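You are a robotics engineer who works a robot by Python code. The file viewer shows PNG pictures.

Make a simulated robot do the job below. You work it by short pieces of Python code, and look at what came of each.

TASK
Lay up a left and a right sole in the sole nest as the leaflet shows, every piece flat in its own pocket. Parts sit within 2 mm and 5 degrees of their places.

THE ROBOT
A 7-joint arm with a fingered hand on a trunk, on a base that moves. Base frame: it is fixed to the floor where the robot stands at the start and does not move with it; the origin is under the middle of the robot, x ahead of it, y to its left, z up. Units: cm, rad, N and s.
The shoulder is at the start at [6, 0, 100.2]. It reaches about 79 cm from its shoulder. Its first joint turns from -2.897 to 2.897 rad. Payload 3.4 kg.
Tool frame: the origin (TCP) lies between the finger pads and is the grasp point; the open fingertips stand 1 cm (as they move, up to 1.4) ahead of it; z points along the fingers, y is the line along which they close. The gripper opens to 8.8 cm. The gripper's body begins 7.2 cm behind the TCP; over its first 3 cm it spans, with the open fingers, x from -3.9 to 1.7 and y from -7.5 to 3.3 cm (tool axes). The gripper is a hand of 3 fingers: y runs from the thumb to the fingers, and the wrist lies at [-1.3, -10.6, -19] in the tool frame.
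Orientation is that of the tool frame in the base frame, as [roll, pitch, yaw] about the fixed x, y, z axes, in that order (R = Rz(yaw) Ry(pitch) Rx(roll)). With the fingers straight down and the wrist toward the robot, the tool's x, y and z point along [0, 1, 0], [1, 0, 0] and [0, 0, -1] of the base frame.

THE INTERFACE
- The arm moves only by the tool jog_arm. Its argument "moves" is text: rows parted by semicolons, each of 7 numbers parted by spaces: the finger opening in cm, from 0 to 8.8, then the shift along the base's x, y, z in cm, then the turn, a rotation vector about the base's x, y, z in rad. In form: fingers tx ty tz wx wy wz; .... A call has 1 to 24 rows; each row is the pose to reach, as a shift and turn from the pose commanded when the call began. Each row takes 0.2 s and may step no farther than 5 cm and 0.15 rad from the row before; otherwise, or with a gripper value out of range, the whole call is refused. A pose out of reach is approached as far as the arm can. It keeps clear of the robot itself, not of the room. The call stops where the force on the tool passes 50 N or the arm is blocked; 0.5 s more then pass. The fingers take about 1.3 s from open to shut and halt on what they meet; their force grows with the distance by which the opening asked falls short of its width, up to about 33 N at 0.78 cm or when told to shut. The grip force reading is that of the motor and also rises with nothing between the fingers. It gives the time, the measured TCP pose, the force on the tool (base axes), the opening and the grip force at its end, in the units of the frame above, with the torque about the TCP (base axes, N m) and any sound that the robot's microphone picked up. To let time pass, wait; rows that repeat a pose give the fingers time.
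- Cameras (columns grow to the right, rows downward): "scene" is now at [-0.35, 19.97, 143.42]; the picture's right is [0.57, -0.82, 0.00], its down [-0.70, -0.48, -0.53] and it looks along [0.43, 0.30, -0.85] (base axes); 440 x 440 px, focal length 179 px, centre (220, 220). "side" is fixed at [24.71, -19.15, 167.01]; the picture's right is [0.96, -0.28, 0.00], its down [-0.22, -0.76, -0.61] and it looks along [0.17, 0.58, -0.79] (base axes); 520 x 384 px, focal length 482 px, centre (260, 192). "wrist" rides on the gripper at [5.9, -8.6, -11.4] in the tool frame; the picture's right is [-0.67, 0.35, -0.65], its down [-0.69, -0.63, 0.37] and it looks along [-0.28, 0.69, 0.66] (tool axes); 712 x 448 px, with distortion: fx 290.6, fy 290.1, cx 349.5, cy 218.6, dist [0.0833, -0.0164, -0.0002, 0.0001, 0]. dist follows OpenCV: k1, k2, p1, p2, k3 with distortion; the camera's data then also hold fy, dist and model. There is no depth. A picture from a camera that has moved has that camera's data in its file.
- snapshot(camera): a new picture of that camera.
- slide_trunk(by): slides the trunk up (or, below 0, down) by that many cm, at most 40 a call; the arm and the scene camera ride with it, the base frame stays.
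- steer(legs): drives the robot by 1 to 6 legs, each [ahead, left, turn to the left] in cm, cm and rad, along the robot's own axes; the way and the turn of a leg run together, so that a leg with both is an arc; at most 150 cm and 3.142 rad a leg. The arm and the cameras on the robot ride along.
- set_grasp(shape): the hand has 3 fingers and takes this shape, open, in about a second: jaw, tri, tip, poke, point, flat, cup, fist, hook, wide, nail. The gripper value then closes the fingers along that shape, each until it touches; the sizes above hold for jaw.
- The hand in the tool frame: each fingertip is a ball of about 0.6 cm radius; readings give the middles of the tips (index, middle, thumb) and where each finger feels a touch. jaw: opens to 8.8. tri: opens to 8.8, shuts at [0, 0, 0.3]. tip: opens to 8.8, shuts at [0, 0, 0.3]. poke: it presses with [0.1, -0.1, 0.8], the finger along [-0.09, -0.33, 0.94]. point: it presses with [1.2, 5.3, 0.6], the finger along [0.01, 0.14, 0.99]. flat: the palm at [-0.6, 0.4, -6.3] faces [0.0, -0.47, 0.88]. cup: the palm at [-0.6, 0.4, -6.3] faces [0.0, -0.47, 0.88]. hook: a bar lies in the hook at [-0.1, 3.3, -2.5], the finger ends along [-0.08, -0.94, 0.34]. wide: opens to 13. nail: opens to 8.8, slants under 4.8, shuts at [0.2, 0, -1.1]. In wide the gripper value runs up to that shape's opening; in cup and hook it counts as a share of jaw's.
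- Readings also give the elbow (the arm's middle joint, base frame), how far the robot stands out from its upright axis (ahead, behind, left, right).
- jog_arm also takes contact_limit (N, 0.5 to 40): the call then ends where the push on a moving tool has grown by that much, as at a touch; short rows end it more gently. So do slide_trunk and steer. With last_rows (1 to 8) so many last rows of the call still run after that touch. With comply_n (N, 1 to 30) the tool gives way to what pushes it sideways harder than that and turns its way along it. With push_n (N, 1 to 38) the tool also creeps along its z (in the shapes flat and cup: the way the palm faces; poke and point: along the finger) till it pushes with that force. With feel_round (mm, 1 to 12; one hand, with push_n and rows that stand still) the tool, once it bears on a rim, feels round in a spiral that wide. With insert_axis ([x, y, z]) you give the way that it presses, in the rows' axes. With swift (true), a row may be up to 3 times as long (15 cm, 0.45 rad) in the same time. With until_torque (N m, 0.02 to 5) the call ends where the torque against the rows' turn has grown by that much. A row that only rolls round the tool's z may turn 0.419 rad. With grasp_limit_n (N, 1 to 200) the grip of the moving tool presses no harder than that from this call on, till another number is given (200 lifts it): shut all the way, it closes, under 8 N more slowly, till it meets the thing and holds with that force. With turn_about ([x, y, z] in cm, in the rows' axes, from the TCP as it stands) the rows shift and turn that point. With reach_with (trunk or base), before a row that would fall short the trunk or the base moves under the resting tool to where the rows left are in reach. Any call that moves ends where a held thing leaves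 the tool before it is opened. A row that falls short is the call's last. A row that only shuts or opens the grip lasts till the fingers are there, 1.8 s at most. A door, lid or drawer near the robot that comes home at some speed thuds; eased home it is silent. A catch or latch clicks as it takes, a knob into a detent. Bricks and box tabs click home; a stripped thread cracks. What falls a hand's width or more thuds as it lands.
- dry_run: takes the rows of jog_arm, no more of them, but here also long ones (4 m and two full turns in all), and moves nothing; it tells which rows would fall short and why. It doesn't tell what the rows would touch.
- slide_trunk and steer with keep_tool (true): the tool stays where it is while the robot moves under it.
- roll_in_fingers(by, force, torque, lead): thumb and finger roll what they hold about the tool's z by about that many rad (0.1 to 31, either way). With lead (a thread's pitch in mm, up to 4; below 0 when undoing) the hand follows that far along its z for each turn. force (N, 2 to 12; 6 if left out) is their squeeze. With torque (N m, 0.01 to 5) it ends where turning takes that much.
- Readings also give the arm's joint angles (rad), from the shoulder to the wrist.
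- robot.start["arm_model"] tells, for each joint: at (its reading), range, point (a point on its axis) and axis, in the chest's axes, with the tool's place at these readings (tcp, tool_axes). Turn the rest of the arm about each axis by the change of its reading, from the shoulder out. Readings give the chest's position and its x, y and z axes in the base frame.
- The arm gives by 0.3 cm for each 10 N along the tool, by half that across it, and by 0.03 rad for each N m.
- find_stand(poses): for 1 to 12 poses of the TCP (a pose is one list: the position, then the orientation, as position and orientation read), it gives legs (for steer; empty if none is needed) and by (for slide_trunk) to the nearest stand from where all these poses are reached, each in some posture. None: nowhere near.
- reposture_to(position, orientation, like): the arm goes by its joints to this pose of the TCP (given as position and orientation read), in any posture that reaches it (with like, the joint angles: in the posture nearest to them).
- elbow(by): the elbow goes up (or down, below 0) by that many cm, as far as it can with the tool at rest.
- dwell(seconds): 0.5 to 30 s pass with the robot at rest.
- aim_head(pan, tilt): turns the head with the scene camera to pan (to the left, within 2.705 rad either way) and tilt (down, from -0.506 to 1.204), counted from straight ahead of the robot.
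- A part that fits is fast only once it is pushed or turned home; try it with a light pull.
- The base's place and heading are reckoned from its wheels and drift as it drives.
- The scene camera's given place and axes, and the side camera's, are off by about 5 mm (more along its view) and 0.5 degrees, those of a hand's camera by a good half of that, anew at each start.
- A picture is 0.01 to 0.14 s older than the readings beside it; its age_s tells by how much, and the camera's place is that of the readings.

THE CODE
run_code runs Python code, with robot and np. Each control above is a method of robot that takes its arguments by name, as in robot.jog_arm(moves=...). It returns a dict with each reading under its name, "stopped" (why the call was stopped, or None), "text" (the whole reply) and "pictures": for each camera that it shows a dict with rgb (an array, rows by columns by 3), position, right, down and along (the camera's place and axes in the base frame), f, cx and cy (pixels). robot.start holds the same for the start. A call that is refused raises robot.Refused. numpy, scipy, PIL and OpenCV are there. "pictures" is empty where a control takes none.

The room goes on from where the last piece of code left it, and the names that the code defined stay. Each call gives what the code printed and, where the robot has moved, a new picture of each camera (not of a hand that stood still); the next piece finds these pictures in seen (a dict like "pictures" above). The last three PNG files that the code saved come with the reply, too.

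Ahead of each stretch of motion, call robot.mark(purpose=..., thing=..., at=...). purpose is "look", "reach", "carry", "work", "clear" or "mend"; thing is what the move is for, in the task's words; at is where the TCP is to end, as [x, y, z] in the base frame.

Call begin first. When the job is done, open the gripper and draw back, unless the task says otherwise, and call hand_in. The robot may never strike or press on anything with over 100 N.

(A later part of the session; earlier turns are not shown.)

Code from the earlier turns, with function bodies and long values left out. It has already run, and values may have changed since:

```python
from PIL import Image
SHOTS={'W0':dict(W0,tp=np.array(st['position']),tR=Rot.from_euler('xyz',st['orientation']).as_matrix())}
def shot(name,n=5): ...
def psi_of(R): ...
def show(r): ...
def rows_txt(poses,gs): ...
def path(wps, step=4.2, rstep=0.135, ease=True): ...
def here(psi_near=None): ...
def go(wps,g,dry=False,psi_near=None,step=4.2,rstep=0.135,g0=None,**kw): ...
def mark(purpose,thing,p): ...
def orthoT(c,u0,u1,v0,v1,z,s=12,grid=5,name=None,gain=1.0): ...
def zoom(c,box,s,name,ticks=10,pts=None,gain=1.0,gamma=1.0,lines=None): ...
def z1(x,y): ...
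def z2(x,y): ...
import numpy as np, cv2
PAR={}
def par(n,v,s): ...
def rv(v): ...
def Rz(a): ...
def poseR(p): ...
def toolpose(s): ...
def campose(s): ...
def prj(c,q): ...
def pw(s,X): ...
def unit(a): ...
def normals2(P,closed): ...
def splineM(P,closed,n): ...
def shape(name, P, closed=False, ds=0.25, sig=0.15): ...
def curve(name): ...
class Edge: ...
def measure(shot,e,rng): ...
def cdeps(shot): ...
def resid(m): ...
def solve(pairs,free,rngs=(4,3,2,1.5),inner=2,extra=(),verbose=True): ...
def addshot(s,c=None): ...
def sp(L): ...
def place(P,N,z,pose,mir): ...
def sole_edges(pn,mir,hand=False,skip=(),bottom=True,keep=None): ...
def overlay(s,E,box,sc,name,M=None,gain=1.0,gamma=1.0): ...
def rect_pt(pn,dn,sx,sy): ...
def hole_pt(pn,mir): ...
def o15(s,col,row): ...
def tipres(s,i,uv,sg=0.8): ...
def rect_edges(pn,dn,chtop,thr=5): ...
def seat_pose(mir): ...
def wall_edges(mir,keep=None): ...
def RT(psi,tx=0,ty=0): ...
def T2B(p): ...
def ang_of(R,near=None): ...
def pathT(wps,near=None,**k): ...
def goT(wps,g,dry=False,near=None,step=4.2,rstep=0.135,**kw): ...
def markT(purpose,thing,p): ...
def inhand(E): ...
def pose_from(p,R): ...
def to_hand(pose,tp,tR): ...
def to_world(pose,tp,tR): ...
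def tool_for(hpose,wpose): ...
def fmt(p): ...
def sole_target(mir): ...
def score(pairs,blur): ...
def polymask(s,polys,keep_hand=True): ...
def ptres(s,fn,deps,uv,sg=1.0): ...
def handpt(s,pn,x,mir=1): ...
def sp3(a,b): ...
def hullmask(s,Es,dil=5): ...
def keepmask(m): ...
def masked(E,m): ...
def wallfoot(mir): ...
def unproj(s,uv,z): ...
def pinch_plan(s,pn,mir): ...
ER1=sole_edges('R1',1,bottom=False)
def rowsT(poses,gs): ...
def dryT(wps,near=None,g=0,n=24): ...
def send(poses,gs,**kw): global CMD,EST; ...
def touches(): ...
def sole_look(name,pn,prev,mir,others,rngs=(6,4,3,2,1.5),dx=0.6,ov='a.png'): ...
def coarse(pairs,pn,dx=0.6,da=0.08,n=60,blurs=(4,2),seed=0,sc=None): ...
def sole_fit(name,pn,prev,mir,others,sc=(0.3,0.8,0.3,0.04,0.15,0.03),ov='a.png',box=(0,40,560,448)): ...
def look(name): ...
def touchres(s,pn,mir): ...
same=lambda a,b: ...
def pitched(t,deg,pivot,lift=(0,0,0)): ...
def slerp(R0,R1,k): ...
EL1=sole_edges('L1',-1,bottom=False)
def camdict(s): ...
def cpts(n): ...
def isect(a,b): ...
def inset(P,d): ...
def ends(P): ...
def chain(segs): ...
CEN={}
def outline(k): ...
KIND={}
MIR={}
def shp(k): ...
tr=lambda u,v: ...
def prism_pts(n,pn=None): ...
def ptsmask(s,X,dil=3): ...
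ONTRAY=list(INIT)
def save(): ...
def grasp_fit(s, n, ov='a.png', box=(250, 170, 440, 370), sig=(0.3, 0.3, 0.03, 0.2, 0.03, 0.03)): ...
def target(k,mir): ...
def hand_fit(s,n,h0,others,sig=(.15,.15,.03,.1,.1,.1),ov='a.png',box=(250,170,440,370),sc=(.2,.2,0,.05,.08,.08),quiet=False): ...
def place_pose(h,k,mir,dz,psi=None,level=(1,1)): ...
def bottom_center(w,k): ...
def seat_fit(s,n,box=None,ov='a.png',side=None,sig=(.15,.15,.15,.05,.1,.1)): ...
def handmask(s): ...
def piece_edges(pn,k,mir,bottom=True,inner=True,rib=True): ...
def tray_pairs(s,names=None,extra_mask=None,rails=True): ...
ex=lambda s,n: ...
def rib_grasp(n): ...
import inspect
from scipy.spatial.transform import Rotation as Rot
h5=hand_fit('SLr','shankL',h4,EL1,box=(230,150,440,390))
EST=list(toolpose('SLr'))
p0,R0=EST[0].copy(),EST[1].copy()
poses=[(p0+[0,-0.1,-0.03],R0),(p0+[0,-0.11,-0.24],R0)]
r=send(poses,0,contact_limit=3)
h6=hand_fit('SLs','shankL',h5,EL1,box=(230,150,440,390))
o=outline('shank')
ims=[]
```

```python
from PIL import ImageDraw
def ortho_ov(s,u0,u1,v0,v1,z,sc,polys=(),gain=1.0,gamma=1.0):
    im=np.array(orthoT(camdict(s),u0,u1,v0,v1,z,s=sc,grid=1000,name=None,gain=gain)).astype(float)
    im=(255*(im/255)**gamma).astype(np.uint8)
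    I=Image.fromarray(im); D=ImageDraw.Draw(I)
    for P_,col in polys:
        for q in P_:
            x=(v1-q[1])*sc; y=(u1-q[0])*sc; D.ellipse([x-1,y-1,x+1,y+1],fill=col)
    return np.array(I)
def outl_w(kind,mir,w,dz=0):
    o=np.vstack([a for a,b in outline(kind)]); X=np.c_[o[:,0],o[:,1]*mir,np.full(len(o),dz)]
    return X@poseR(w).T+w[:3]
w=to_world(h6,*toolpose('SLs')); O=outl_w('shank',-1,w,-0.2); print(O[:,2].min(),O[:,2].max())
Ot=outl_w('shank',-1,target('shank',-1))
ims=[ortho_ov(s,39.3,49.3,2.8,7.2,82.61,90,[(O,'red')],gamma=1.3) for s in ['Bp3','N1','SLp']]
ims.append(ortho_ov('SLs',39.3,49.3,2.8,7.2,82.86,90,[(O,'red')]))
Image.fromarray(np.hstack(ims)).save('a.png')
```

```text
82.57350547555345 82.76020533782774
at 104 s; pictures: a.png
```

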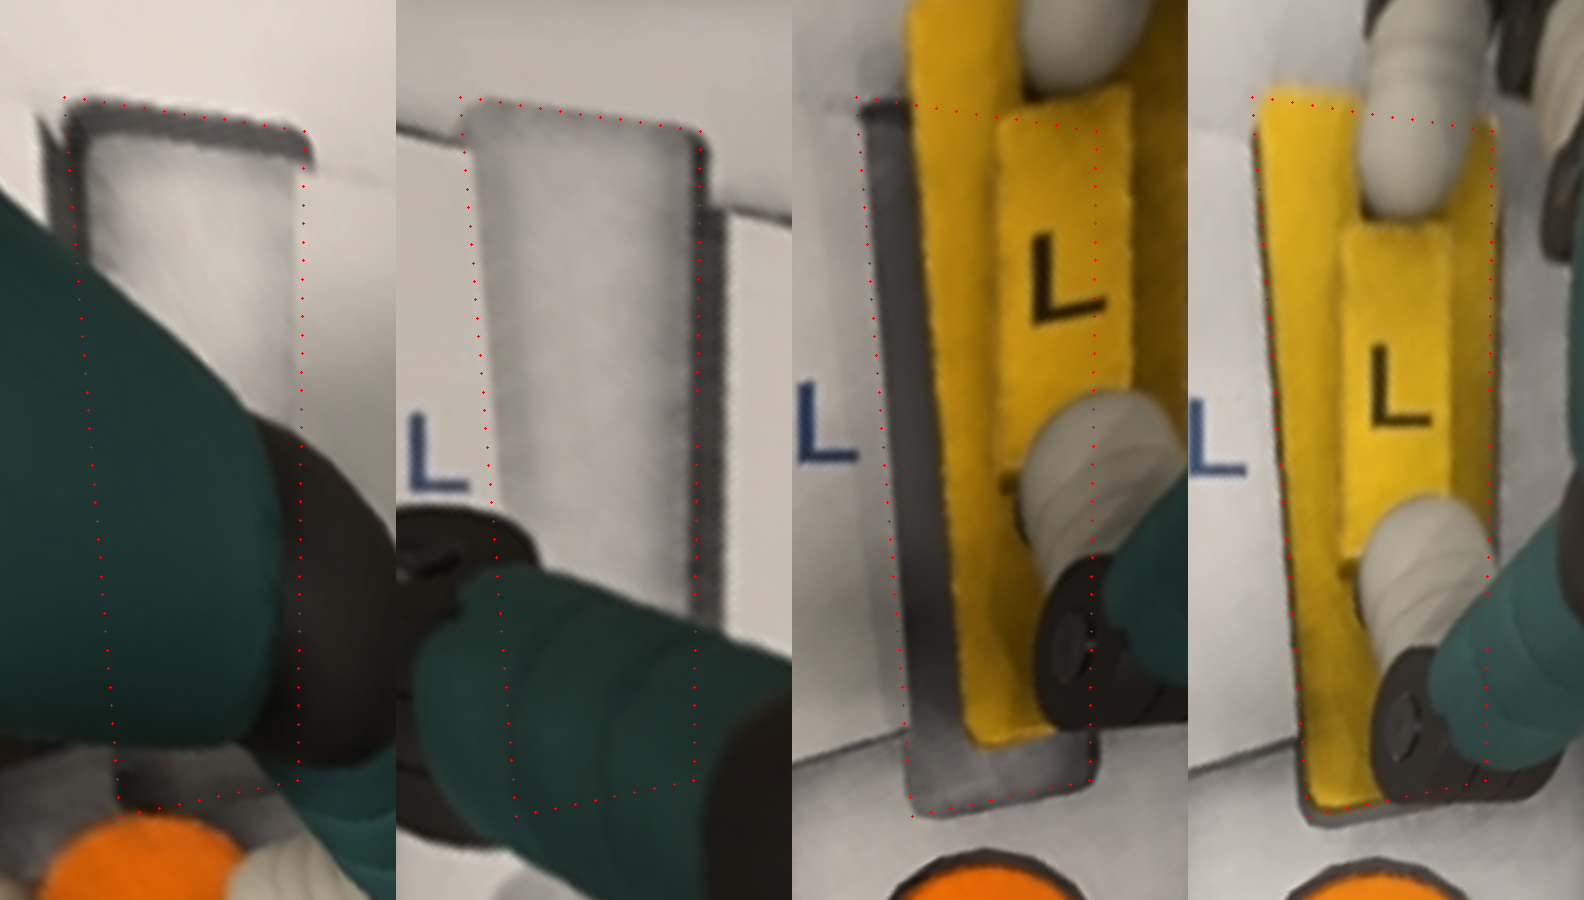

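```python
EST=list(toolpose('SLs')); p0,R0=EST[0].copy(),EST[1].copy()
w=to_world(h6,p0,R0); ex=np.array([np.cos(w[3]),np.sin(w[3]),0]); ey=np.array([-ex[1],ex[0],0])
piv=w[:3]+3.6*ex+[0,0,-0.2]
def rot_about(p,R,piv,rv):
    Q=Rot.from_rotvec(rv).as_matrix(); return piv+Q@(p-piv),Q@R
pa,Ra=rot_about(p0,R0,piv,-np.radians(1.3)*ey)
poses=[(pa-0.04*ex+[0,0,0.03],Ra),(pa-0.12*ex+[0,0,0.02],Ra),(p0-0.12*ex+[0,0,-0.22],R0)]
markT('carry','left shank',poses[-1][0])
r=send(poses,0,contact_limit=3); show(r)
look('SLt'); h7=hand_fit('SLt','shankL',h6,EL1,box=(230,150,440,390))
```

```text
t 105.1 uvz [44.61  5.04 82.54] psi 1.7 zax [0.056 0.218] F [0.5, 0.3, -0.1] gap 3.05 gf 6.4 stop stopped in row 3: the force on the tool changed by as much as was asked; the commanded pose now lies on the row's line, as far along as the tool got
   q [2.222, 1.126, 1.41, 2.227, -0.808, 0.534, -0.374] chest [-0.61, 27.5, 100.1] tips [[0.1, 2.02, -0.99], [-0.74, -0.22, -4.88], [0.11, -2.16, -1.24]]
    touch: [[-0.26, 1.77, -0.62], -, [-0.16, -1.72, -0.64]]
    joints allow a turn about the tool's z of: [0.873, -2.967]
    stopped in row 3: the force on the tool changed by as much as was asked; the commanded pose now lies on the row's line, as far along as the tool got
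   SLt n 73 mad 0.14 rms 0.16 cam [0. 0. 0.] [0. 0. 0.]
   SLt n 239 mad 0.14 rms 0.17 cam [-0.    0.1   0.01] [ 0.01 -0.09 -0.34]
in hand (-0.26 0.05 0.32 | yaw -5.18 tilt -7.62 3.34) sd [0.021 0.014 0.027] [0.2 0.7 0.3] was (-0.28 0.05 0.33 | yaw -4.85 tilt -8.49 2.57)
world (44.39 5.00 82.85 | yaw -3.34 tilt 4.86 -0.26) target (44.39 5.01 82.61 | yaw -3.04 tilt 0.00 0.00)
tool [44.67   5.024 82.544] [ 1.735 -3.751 12.468] est [44.605  5.04  82.54 ] [ 2.098 -3.698 12.499]
touch in piece [[2.04, -0.17, 0.37], [-1.45, -0.38, 0.2]] balls [[2.23, 0.15, 0.8], [-1.94, -0.23, 0.81]]
at 105 s; pictures: scene, wrist, side, a.png
```

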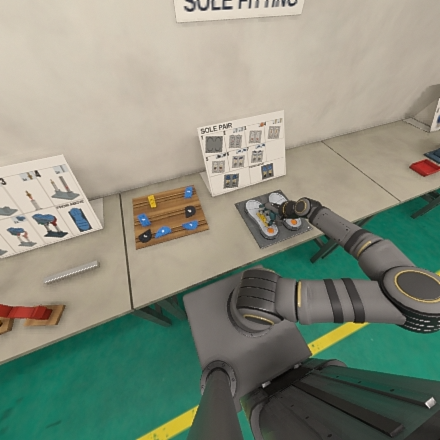

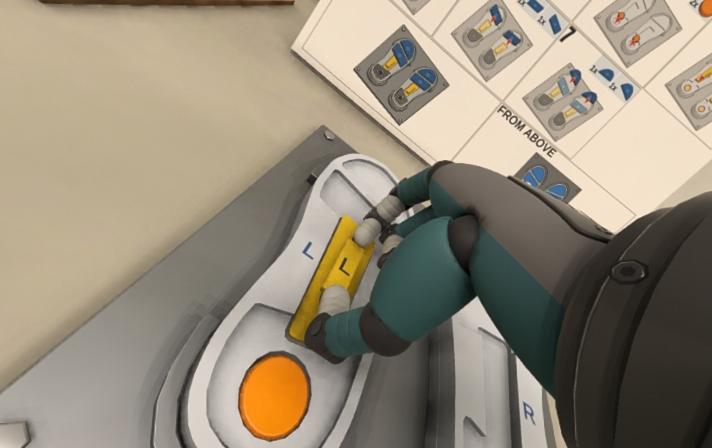

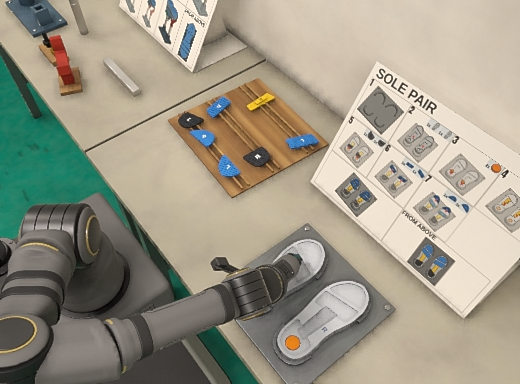

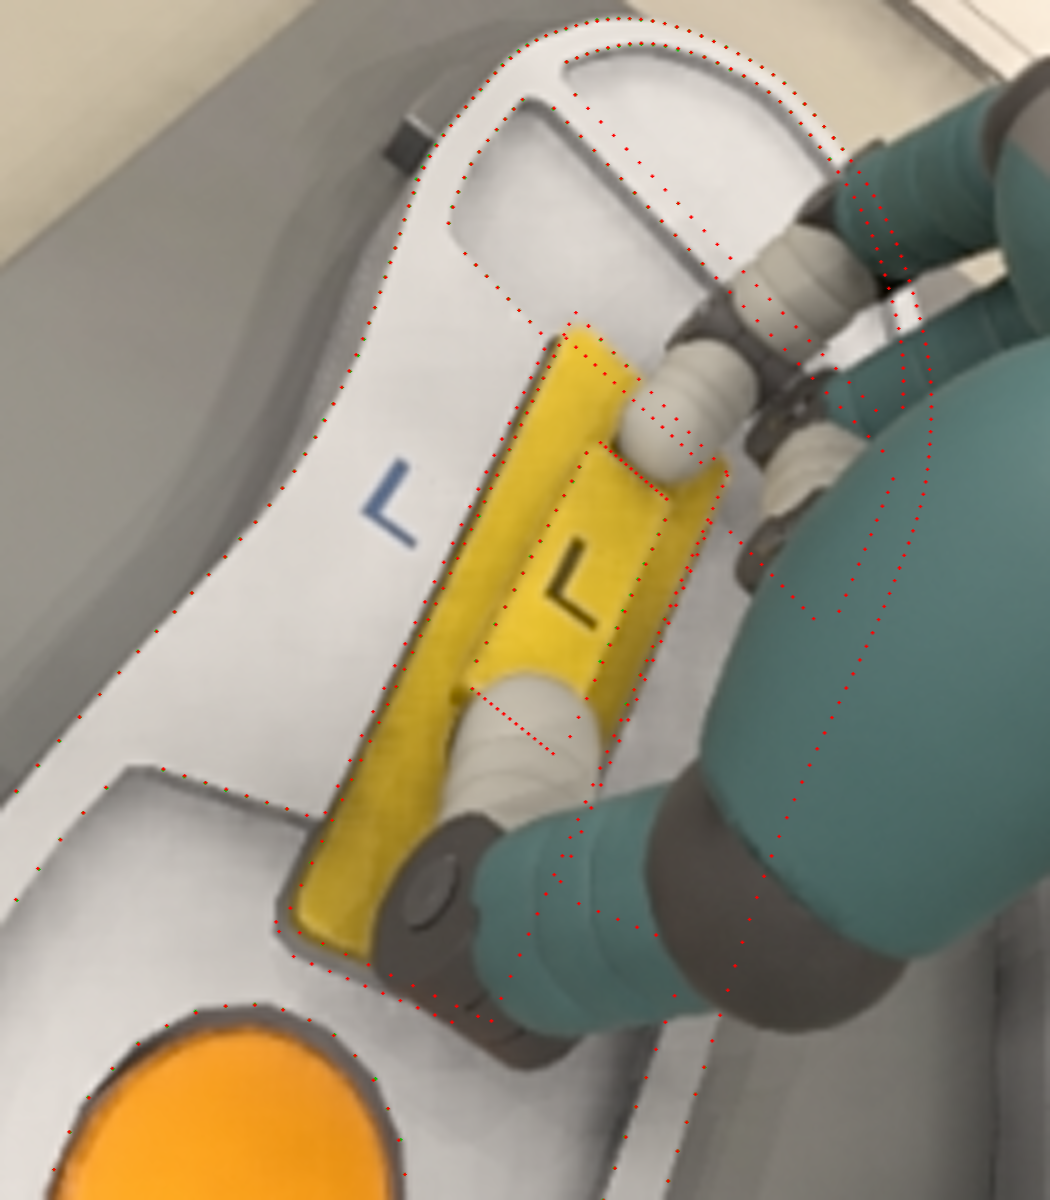

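```python
def free_fit(s,n,w0,sig=(1,1,1,.3,.3,.3),bottom=True,ov=None,box=(270,190,400,370)):
    pn=n+'_f'; par(pn,w0,sig); E=piece_edges(pn,KIND[n],MIR[n],bottom=bottom); Pe=[(s,e) for e in E]
    M,sd=solve(Pe,[pn],rngs=(2.5,2,1.5,1.5)); print(s,fmt(PAR[pn]),'sd',sd[pn][:3].round(2),np.degrees(sd[pn][3:]).round(1))
    if ov: overlay(s,E,box,7,ov,M,gamma=0.8)
    return PAR[pn].copy()
free_fit('SLh','shankL',PAR['shankL'])
free_fit('SLg','shankL',PAR['shankL_g'])
for s in ['SLp','SLq','SLr','SLs','SLt']:
    w=to_world(PAR['shankL_'+s],*toolpose(s)); w2=free_fit(s,'shankL',w,ov='a.png' if s=='SLt' else None); print('    in hand',fmt(to_hand(w2,*toolpose(s))))
free_fit('SLt','shankL',target('shank',-1),sig=(.3,.3,.001,.1,.0001,.0001),ov='b.png')
```

```text
SLh n 118 mad 0.27 rms 0.32 cam [-0.02  0.07  0.09] [0.1  0.07 0.12]
SLh (72.50 35.35 81.74 | yaw -10.75 tilt 1.54 1.10) sd [0.03 0.03 0.06] [0.2 0.5 0.4]
   SLg n 76 mad 0.17 rms 0.23 cam [ 0.04  0.01 -0.02] [0.07 0.05 0.02]
SLg (72.33 35.49 81.90 | yaw -10.37 tilt 2.27 2.32) sd [0.04 0.04 0.07] [0.3 0.7 0.6]
   SLp n 79 mad 0.13 rms 0.24 cam [-0.01  0.01  0.04] [-0.01 -0.14 -0.24]
SLp (44.60 4.91 83.90 | yaw -3.48 tilt -11.04 1.64) sd [0.03 0.02 0.05] [0.2 0.8 0.5]
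    in hand (-0.31 0.01 0.35 | yaw -4.14 tilt -13.59 2.23)
   SLq n 76 mad 0.14 rms 0.24 cam [0.02 0.08 0.08] [ 0.04 -0.07 -0.25]
SLq (44.35 4.92 83.12 | yaw -3.29 tilt -4.85 -0.19) sd [0.03 0.01 0.04] [0.1 0.8 0.4]
    in hand (-0.29 -0.06 0.28 | yaw -4.42 tilt -17.31 2.61)
   SLr n 75 mad 0.14 rms 0.19 cam [ 0.07  0.05 -0.02] [ 0.05 -0.14 -0.27]
SLr (44.52 5.03 82.68 | yaw -2.71 tilt 2.56 -1.50) sd [0.04 0.02 0.06] [0.2 0.8 0.5]
    in hand (-0.17 -0.05 0.16 | yaw -4.30 tilt -9.81 1.19)
   SLs n 76 mad 0.14 rms 0.17 cam [0.05 0.04 0.06] [ 0.04 -0.1  -0.29]
SLs (44.46 5.01 82.78 | yaw -2.95 tilt 3.39 -0.68) sd [0.04 0.01 0.06] [0.2 0.8 0.5]
    in hand (-0.24 0.01 0.26 | yaw -4.64 tilt -9.00 1.98)
   SLt n 72 mad 0.13 rms 0.13 cam [-0.    0.1   0.01] [ 0.01 -0.09 -0.34]
SLt (44.45 4.98 82.77 | yaw -3.21 tilt 4.33 -0.87) sd [0.04 0.02 0.06] [0.2 0.8 0.5]
    in hand (-0.21 0.01 0.24 | yaw -4.98 tilt -8.17 2.75)
   SLt n 71 mad 0.24 rms 0.54 cam [-0.    0.1   0.01] [ 0.01 -0.09 -0.34]
SLt (44.50 4.94 82.61 | yaw -3.54 tilt 0.00 0.00) sd [0.01 0.   0.  ] [0.1 0.  0. ]
at 105 s; pictures: a.png, b.png
```

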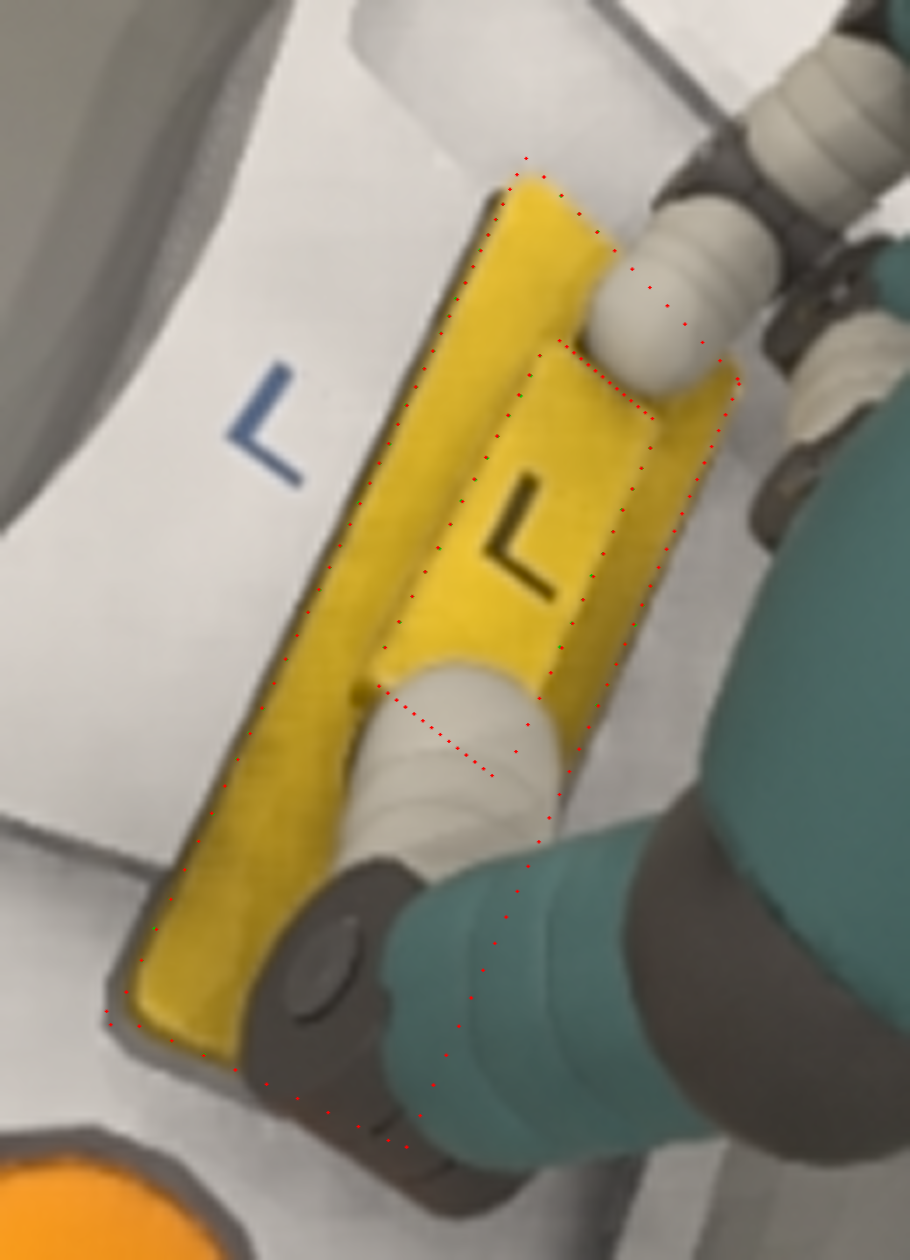

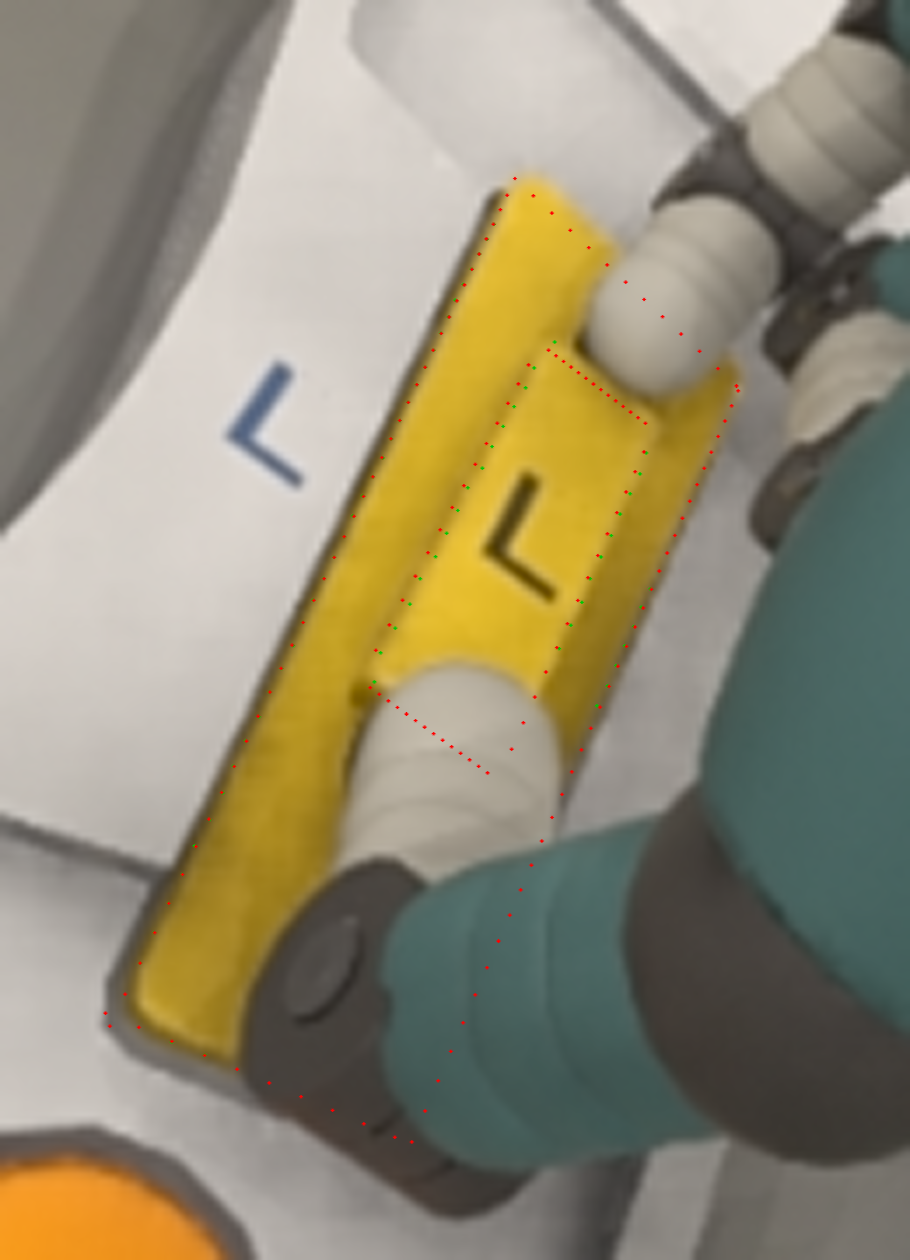

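```python
EST=list(toolpose('SLt')); p0,R0=EST[0].copy(),EST[1].copy()
w=to_world(h7,p0,R0)
piv=w[:3]-4.0*ex+[0,0,-0.3]-0.13*ex
pb=p0-0.13*ex
pc,Rc=rot_about(pb,R0,piv,np.radians(1.6)*ey)
poses=[(pb,R0),(pb,R0),(pc,Rc)]
markT('carry','left shank',pc)
r=send(poses,0); show(r)
look('SLu'); h8=hand_fit('SLu','shankL',h7,EL1,box=(230,150,440,390),ov=None)
free_fit('SLu','shankL',to_world(h8,*toolpose('SLu')),ov='a.png')
```

```text
t 106.2 uvz [44.52  4.94 82.46] psi 1.6 zax [0.036 0.218] F [0.4, -0.1, 2.4] gap 3.0 gf 5.6 stop None
   q [2.213, 1.11, 1.408, 2.225, -0.805, 0.543, -0.363] chest [-0.61, 27.5, 100.11] tips [[0.1, 2.02, -0.99], [-0.74, -0.22, -4.88], [0.11, -2.25, -1.11]]
    touch: [[-0.19, 1.77, -0.48], -, [-0.09, -1.81, -0.6]]
    joints allow a turn about the tool's z of: [0.873, -2.967]
   SLu n 75 mad 0.20 rms 0.21 cam [0. 0. 0.] [0. 0. 0.]
   SLu n 240 mad 0.13 rms 0.17 cam [-0.01  0.12  0.02] [-0.01 -0.05 -0.26]
in hand (-0.25 0.04 0.30 | yaw -5.25 tilt -7.35 3.59) sd [0.021 0.014 0.027] [0.2 0.7 0.3] was (-0.26 0.05 0.32 | yaw -5.18 tilt -7.62 3.34)
world (44.25 5.02 82.76 | yaw -3.38 tilt 5.05 1.16) target (44.39 5.01 82.61 | yaw -3.04 tilt 0.00 0.00)
tool [44.514  5.049 82.475] [ 1.655 -2.574 12.43 ] est [44.538  5.031 82.425] [ 1.556 -2.143 12.603]
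touch in piece [[2.02, -0.08, 0.28], [-1.56, -0.31, 0.19]] balls [[2.21, 0.16, 0.84], [-2.04, -0.22, 0.69]]
   SLu n 76 mad 0.11 rms 0.15 cam [-0.01  0.12  0.02] [-0.01 -0.05 -0.26]
SLu (44.35 4.99 82.61 | yaw -3.11 tilt 4.06 0.00) sd [0.04 0.02 0.06] [0.2 0.8 0.5]
at 106 s; pictures: scene, wrist, side, a.png
```

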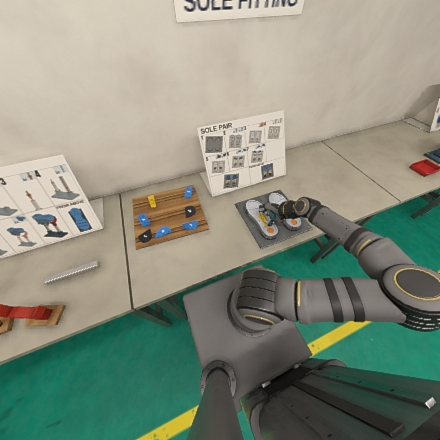

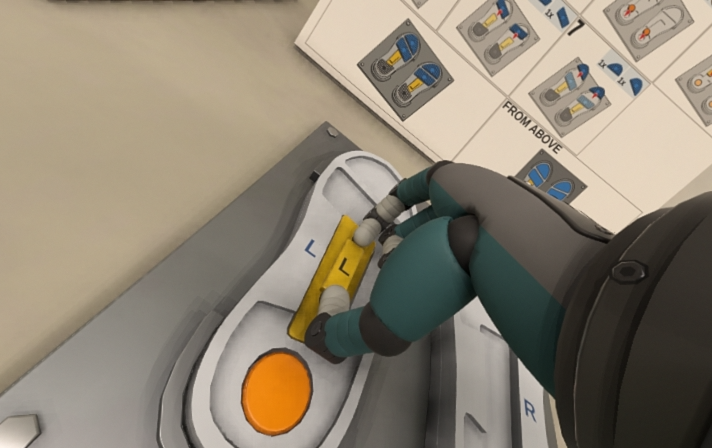

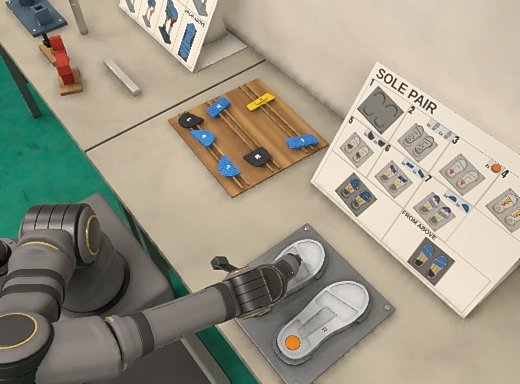

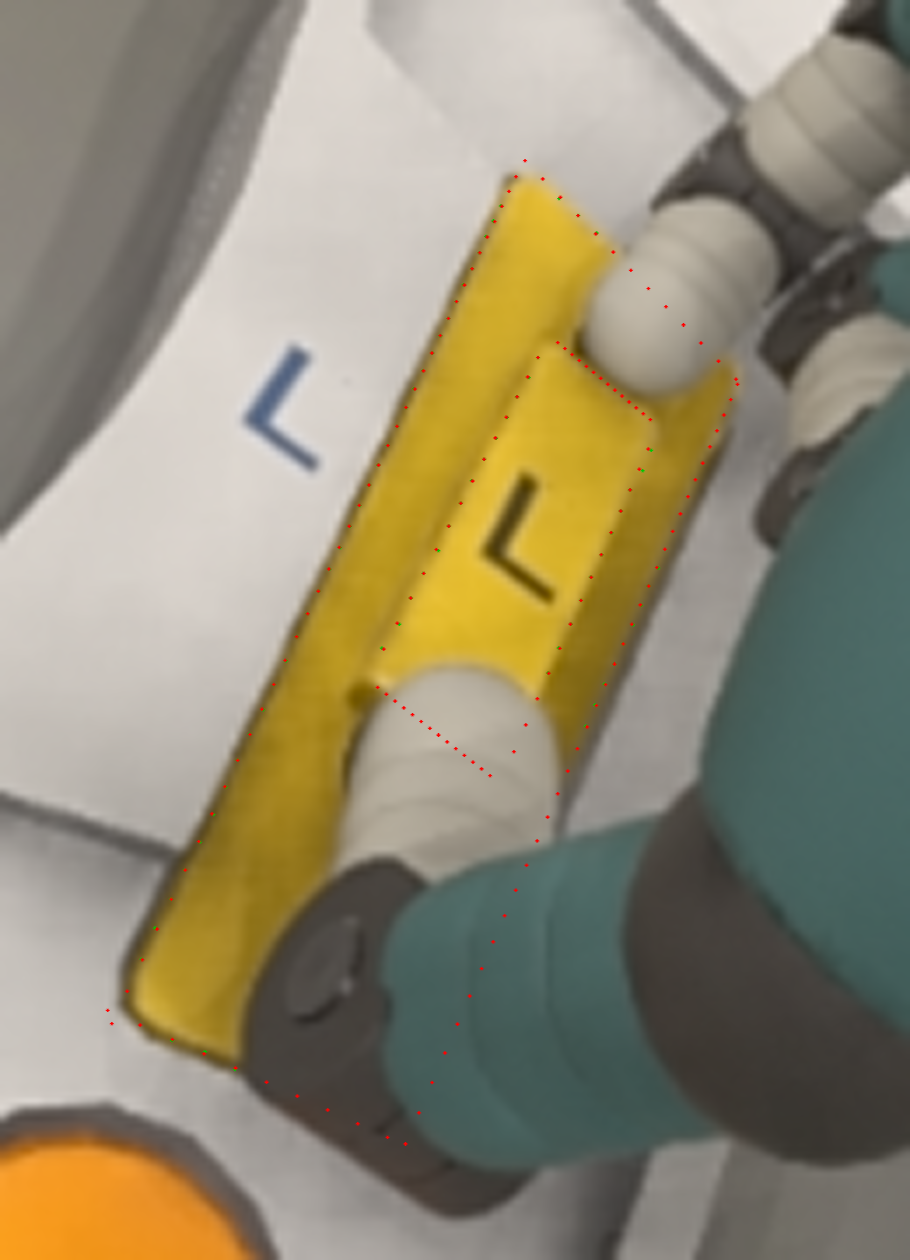

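```python
EST=list(toolpose('SLu')); p0,R0=EST[0].copy(),EST[1].copy()
Rv=RT(2.0)
poses=[(p0+[0,0,0.03],R0),(p0+[0,0,0.03],R0),(p0+[0,0,1.2],R0),(p0+[1.5,1.0,3.5],slerp(R0,Rv,0.5)),(p0+[4.5,3.5,5.0],Rv)]
markT('clear','left shank',poses[-1][0])
r=send(poses,[4.0,4.0,4.3,4.6,4.6]); show(r)
look('SLv')
solve([('SLv',e) for e in EL1 if not e.name.endswith(('s3','s4'))],['cam_SLv'],rngs=(5,3,2,1.5))
seat_fit('SLv','shankL')
```

```text
t 108.3 uvz [48.91  8.63 87.44] psi 2.3 zax [-0.002  0.003] F [0.7, 1.1, -0.8] gap 4.58 gf 0.1 stop None
   q [2.098, 0.717, 1.574, 2.29, -0.808, 0.412, -0.07] chest [-0.61, 27.5, 100.1] tips [[0.15, 2.94, -0.99], [-0.68, -0.33, -3.96], [0.03, -3.04, -1.08]]
    joints allow a turn about the tool's z of: [0.524, -3.142]
   SLv n 199 mad 0.12 rms 0.13 cam [0.04 0.08 0.01] [ 0.03 -0.1  -0.18]
   SLv n 73 mad 0.14 rms 0.53 cam [0.04 0.08 0.01] [ 0.03 -0.1  -0.18]
shankL off target (0.04 -0.09 -0.10 | yaw 0.83 tilt 5.69 -0.96) sd [0.036 0.069 0.122] [1.1 0.6 1.9]
at 108 s; pictures: scene, wrist, side, a.png
```

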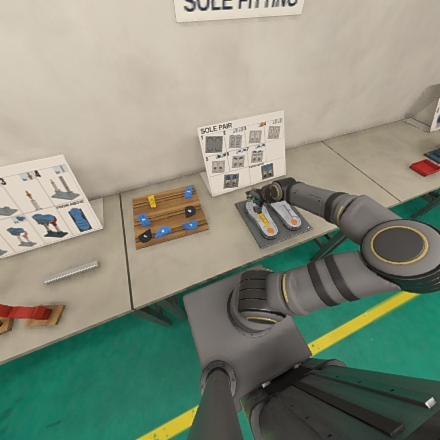

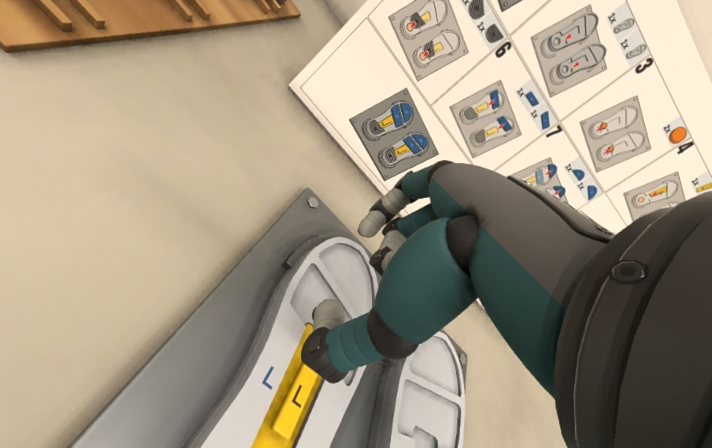

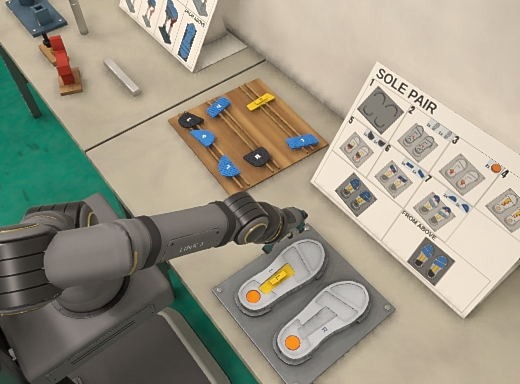

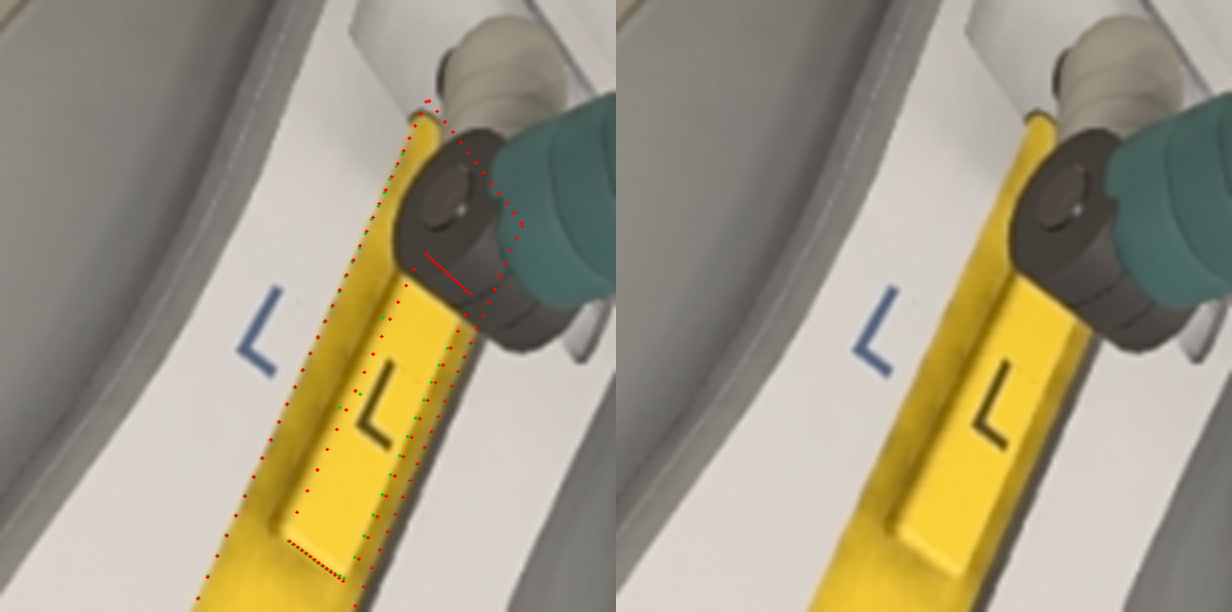

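```python
EST=list(toolpose('SLv')); p0=EST[0].copy()
def rib_grasp(n,ox=-0.17):
    x,y,a,b,h,an=PAR['rib']; P=PAR[n]; c=P[:3]+poseR(P)@np.array([x,y*MIR[n],0]); psi=np.degrees(P[3]+an*MIR[n]); R=RT(psi)
    return c+[0,0,0.66]-R@np.array([ox,-0.07,-1.06]),psi
g,psi=rib_grasp('shankR'); print(g,psi)
WP=[(np.array([g[0]-3.5,g[1]-5,85.0]),psi),(g+[0,0,2.6],psi),(g+[0,0,1.5],psi)]
dryT(WP)
markT('reach','right shank',g)
r=goT(WP,4.6)
look('SRh'); solve(tray_pairs('SRh'),['cam_SRh'],rngs=(5,3,2,1.5)); print(toolpose('SRh')[0],ang_of(toolpose('SRh')[1]))
free_fit('SRh','shankR',PAR['shankR'],sig=(.3,.3,.001,.1,.0001,.0001),ov='a.png',box=(250,200,400,370)); print(fmt(PAR['shankR']))
```

```text
[73.376 47.406 81.139] 3.7615132046938626
13 13 every row is in reach
t 111.8 uvz [73.56 47.42 82.6 ] psi 3.9 zax [-0.006  0.002] F [-0.2, 0.5, 1.2] gap 4.58 gf 0.0 stop None
   q [-0.012, 0.995, 0.637, 1.183, -1.161, 0.672, 0.983] chest [-0.55, 27.6, 100.19] tips [[0.15, 2.94, -0.99], [-0.68, -0.33, -3.96], [0.03, -3.04, -1.08]]
    joints allow a turn about the tool's z of: [0.873, -1.222]
   SRh n 363 mad 0.17 rms 0.21 cam [-0.03  0.04 -0.07] [-0.03 -0.03  0.03]
[73.576 47.413 82.571] [3.918 0.252 0.023]
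   SRh n 106 mad 0.26 rms 0.28 cam [-0.03  0.04 -0.07] [-0.03 -0.03  0.03]
SRh (73.22 47.25 81.54 | yaw 7.36 tilt -0.00 -0.00) sd [0.01 0.   0.  ] [0.1 0.  0. ]
(73.21 47.25 81.54 | yaw 7.33 tilt -0.00 -0.00)
at 112 s; pictures: scene, wrist, side, a.png
```

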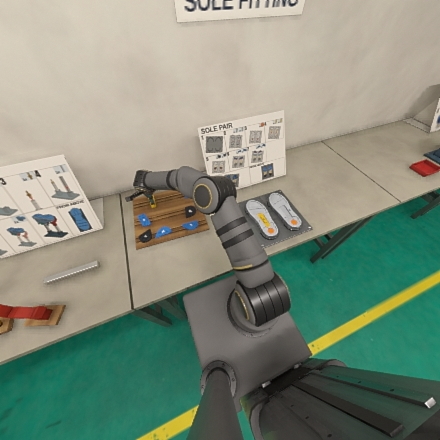

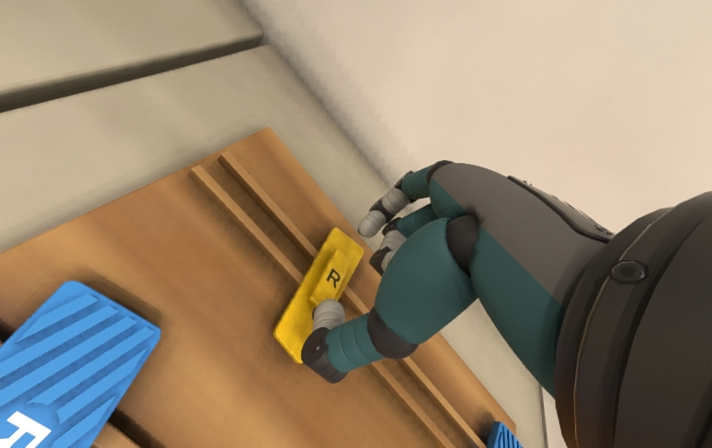

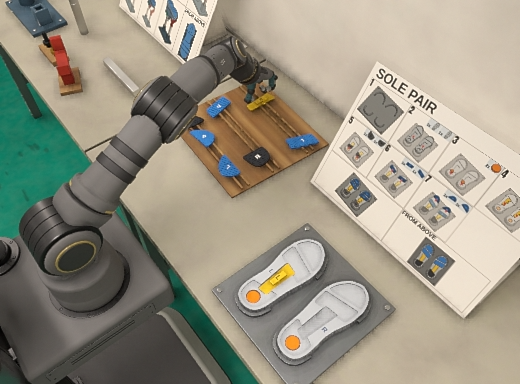

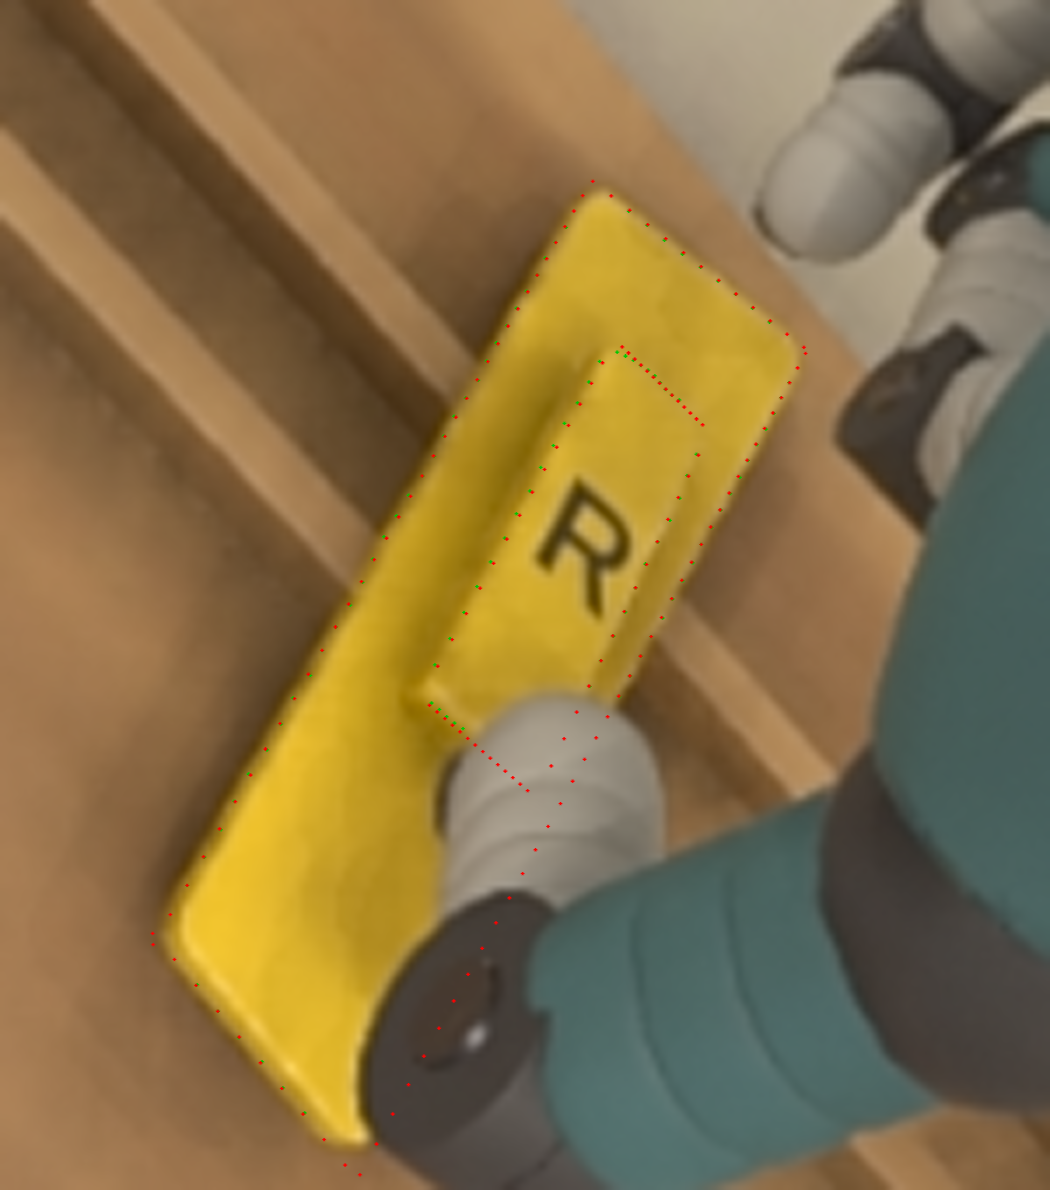

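```python
EST=list(toolpose('SRh'))
g,psi=rib_grasp('shankR'); R=RT(psi)
markT('reach','right shank',g)
r=send([(g+[0,0,.7],R),(g+[0,0,.2],R),(g,R),(g,R),(g,R),(g,R)],[4.6]*3+[0]*3,grasp_limit_n=6)
show(r)
look('SRg'); hSR=grasp_fit('SRg','shankR',box=(250,190,420,370),sig=(.3,.3,.01,.2,.01,.01))
```

```text
t 113.7 uvz [73.3  47.42 81.24] psi 3.9 zax [-0.006  0.002] F [-0.5, 1.2, 1.8] gap 3.19 gf 6.1 stop None
   q [-0.023, 1.005, 0.609, 1.206, -1.182, 0.641, 1.021] chest [-0.55, 27.59, 100.19] tips [[0.1, 2.12, -1.09], [-0.75, -0.37, -4.17], [0.12, -2.4, -1.19]]
    mean force: [0.07, 0.06, 1.6]
    touch: [[0.11, 1.67, -0.94], -, [0.01, -1.93, -0.84]]
    joints allow a turn about the tool's z of: [0.873, -1.222]
   SRg n 256 mad 0.17 rms 0.21 cam [ 0.   -0.02 -0.07] [-0.01 -0.04 -0.04]
[-54.4 -54.4 -54.3]
   SRg n 68 mad 0.26 rms 0.27 cam [ 0.   -0.02 -0.07] [-0.01 -0.04 -0.04]
piece (73.04 47.29 81.54 | yaw 8.46 tilt -0.70 0.02) [0.016 0.007 0.01  0.004 0.008 0.006] was (73.21 47.25 81.54 | yaw 7.33 tilt -0.00 -0.00)
tool [73.297 47.388 81.097] [3.937 0.303 0.034] est [73.376 47.406 81.139] [3.762 0.    0.   ]
in hand (-0.27 -0.08 0.44 | yaw 4.52 tilt -0.73 -0.23)
touch in piece [[1.95, 0.03, 0.49], [-1.65, 0.22, 0.41]] balls [[2.4, -0.02, 0.64], [-2.11, 0.36, 0.76]]
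at 114 s; pictures: scene, wrist, side, a.png
```

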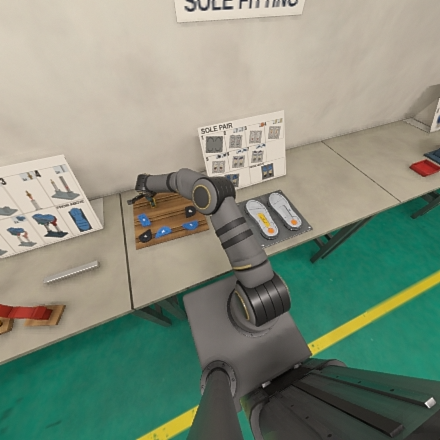

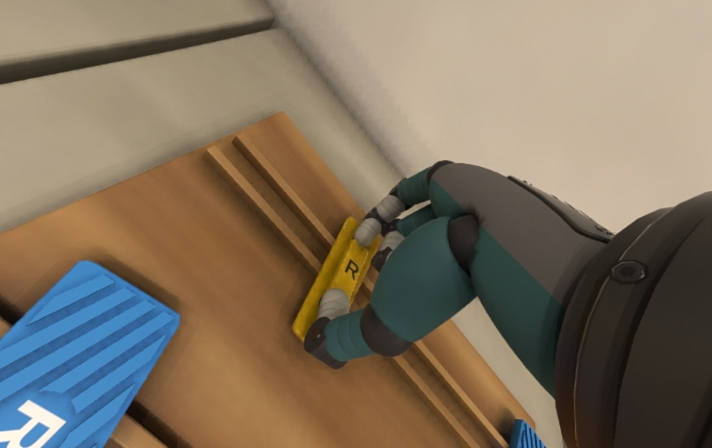

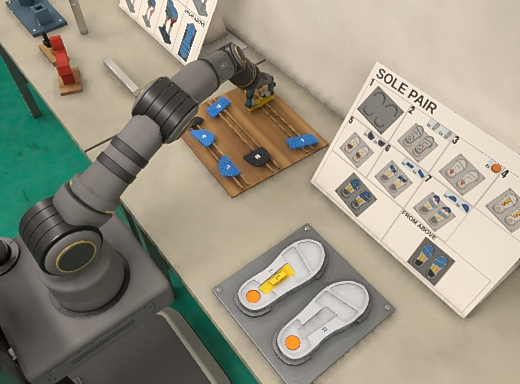

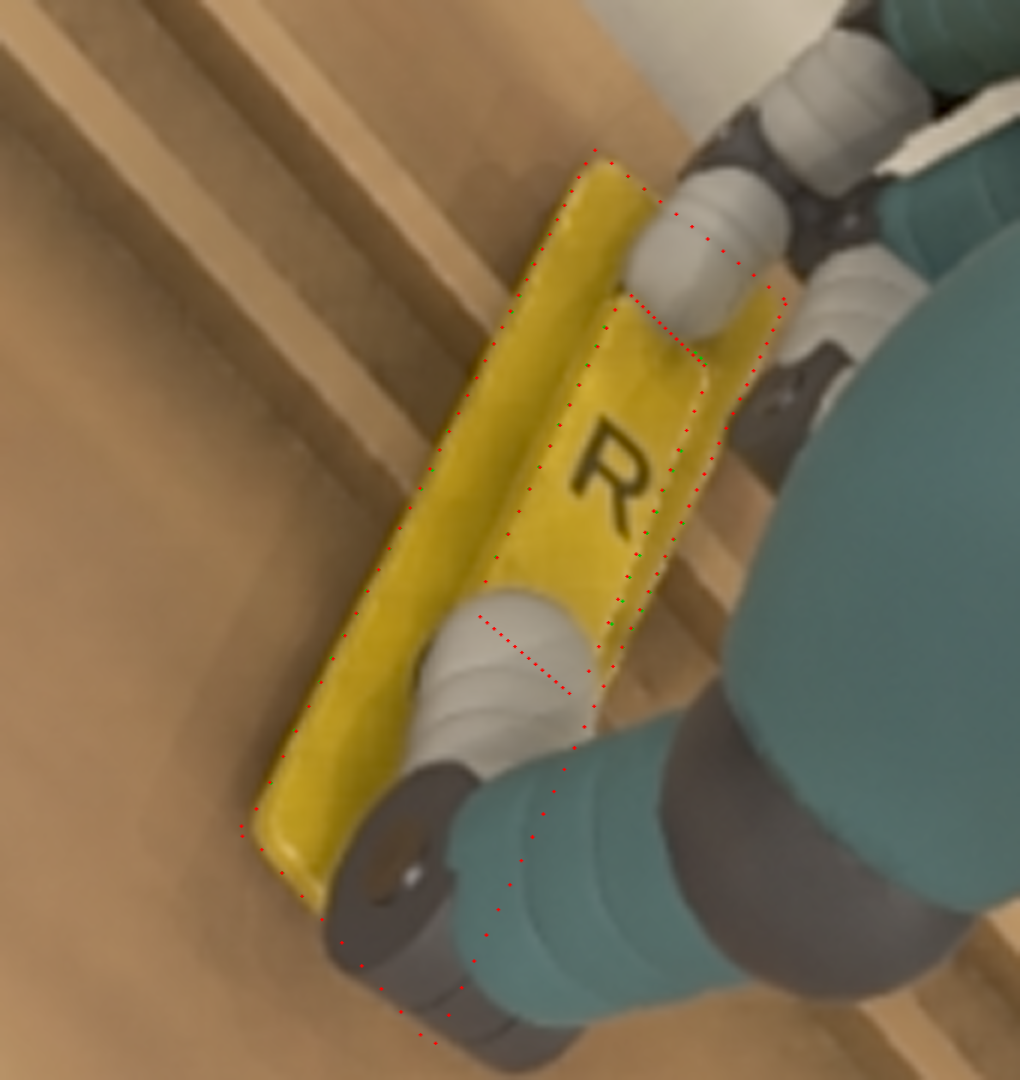

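```python
EST=list(toolpose('SRg')); p0,R0=EST[0].copy(),EST[1].copy(); a0=ang_of(R0)
ONTRAY.remove('shankR')
tp,tR=place_pose(hSR,'shank',1,1.15,level=(0,0)); tp=tp+[0.0,0,0]; a=ang_of(tR); print(tp,a)
WP=[(p0+[0,0,.5],*a0),(p0+[0,0,1.4],*a0),(p0+[-1.0,-1.5,3.4],a0[0]),(np.array([tp[0]+2.5,tp[1]+4.5,85.7]),*a),(tp+[0,0,1.2],*a),(tp,*a)]
dryT(WP)
markT('carry','right shank',tp)
r=goT(WP,0,step=3.8)
look('SRp'); h3=hand_fit('SRp','shankR',hSR,ER1,box=(230,150,440,390),sig=(.15,.15,.05,.1,.2,.1),sc=(.2,.2,0,.05,.2,.08))
```

```text
[44.725 -6.116 83.315] [-0.453  0.     0.   ]
17 17 every row is in reach
t 118.1 uvz [44.55 -6.17 83.34] psi -0.6 zax [ 0.009 -0.004] F [0.7, 0.4, -0.1] gap 3.02 gf 6.2 stop None
   q [2.136, 1.077, 1.36, 1.962, -0.869, 0.599, -0.478] chest [-0.69, 27.54, 100.23] tips [[0.18, 2.06, -0.95], [-0.72, -0.16, -4.88], [0.04, -2.23, -1.07]]
    touch: [[-0.17, 1.9, -0.54], -, [-0.11, -1.79, -0.59]]
    joints allow a turn about the tool's z of: [0.698, -2.618]
   SRp n 67 mad 0.27 rms 0.25 cam [0. 0. 0.] [0. 0. 0.]
   SRp n 277 mad 0.11 rms 0.15 cam [-0.03 -0.03  0.05] [ 0.02 -0.1  -0.05]
in hand (-0.26 -0.11 0.34 | yaw 2.30 tilt -10.66 3.67) sd [0.027 0.018 0.035] [0.2 0.8 0.4] was (-0.27 -0.08 0.44 | yaw 4.52 tilt -0.73 -0.23)
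world (44.16 -6.33 83.78 | yaw 1.66 tilt -10.85 3.29) target (44.46 -6.19 82.61 | yaw 4.07 tilt 0.00 0.00)
tool [44.433 -6.227 83.448] [-0.586 -0.5   -0.23 ] est [44.725 -6.116 83.315] [-0.453  0.     0.   ]
touch in piece [[2.14, -0.2, 0.32], [-1.54, 0.02, 0.15]] balls [[2.28, 0.06, 0.8], [-2.01, 0.1, 0.62]]
at 118 s; pictures: scene, wrist, side, a.png
```

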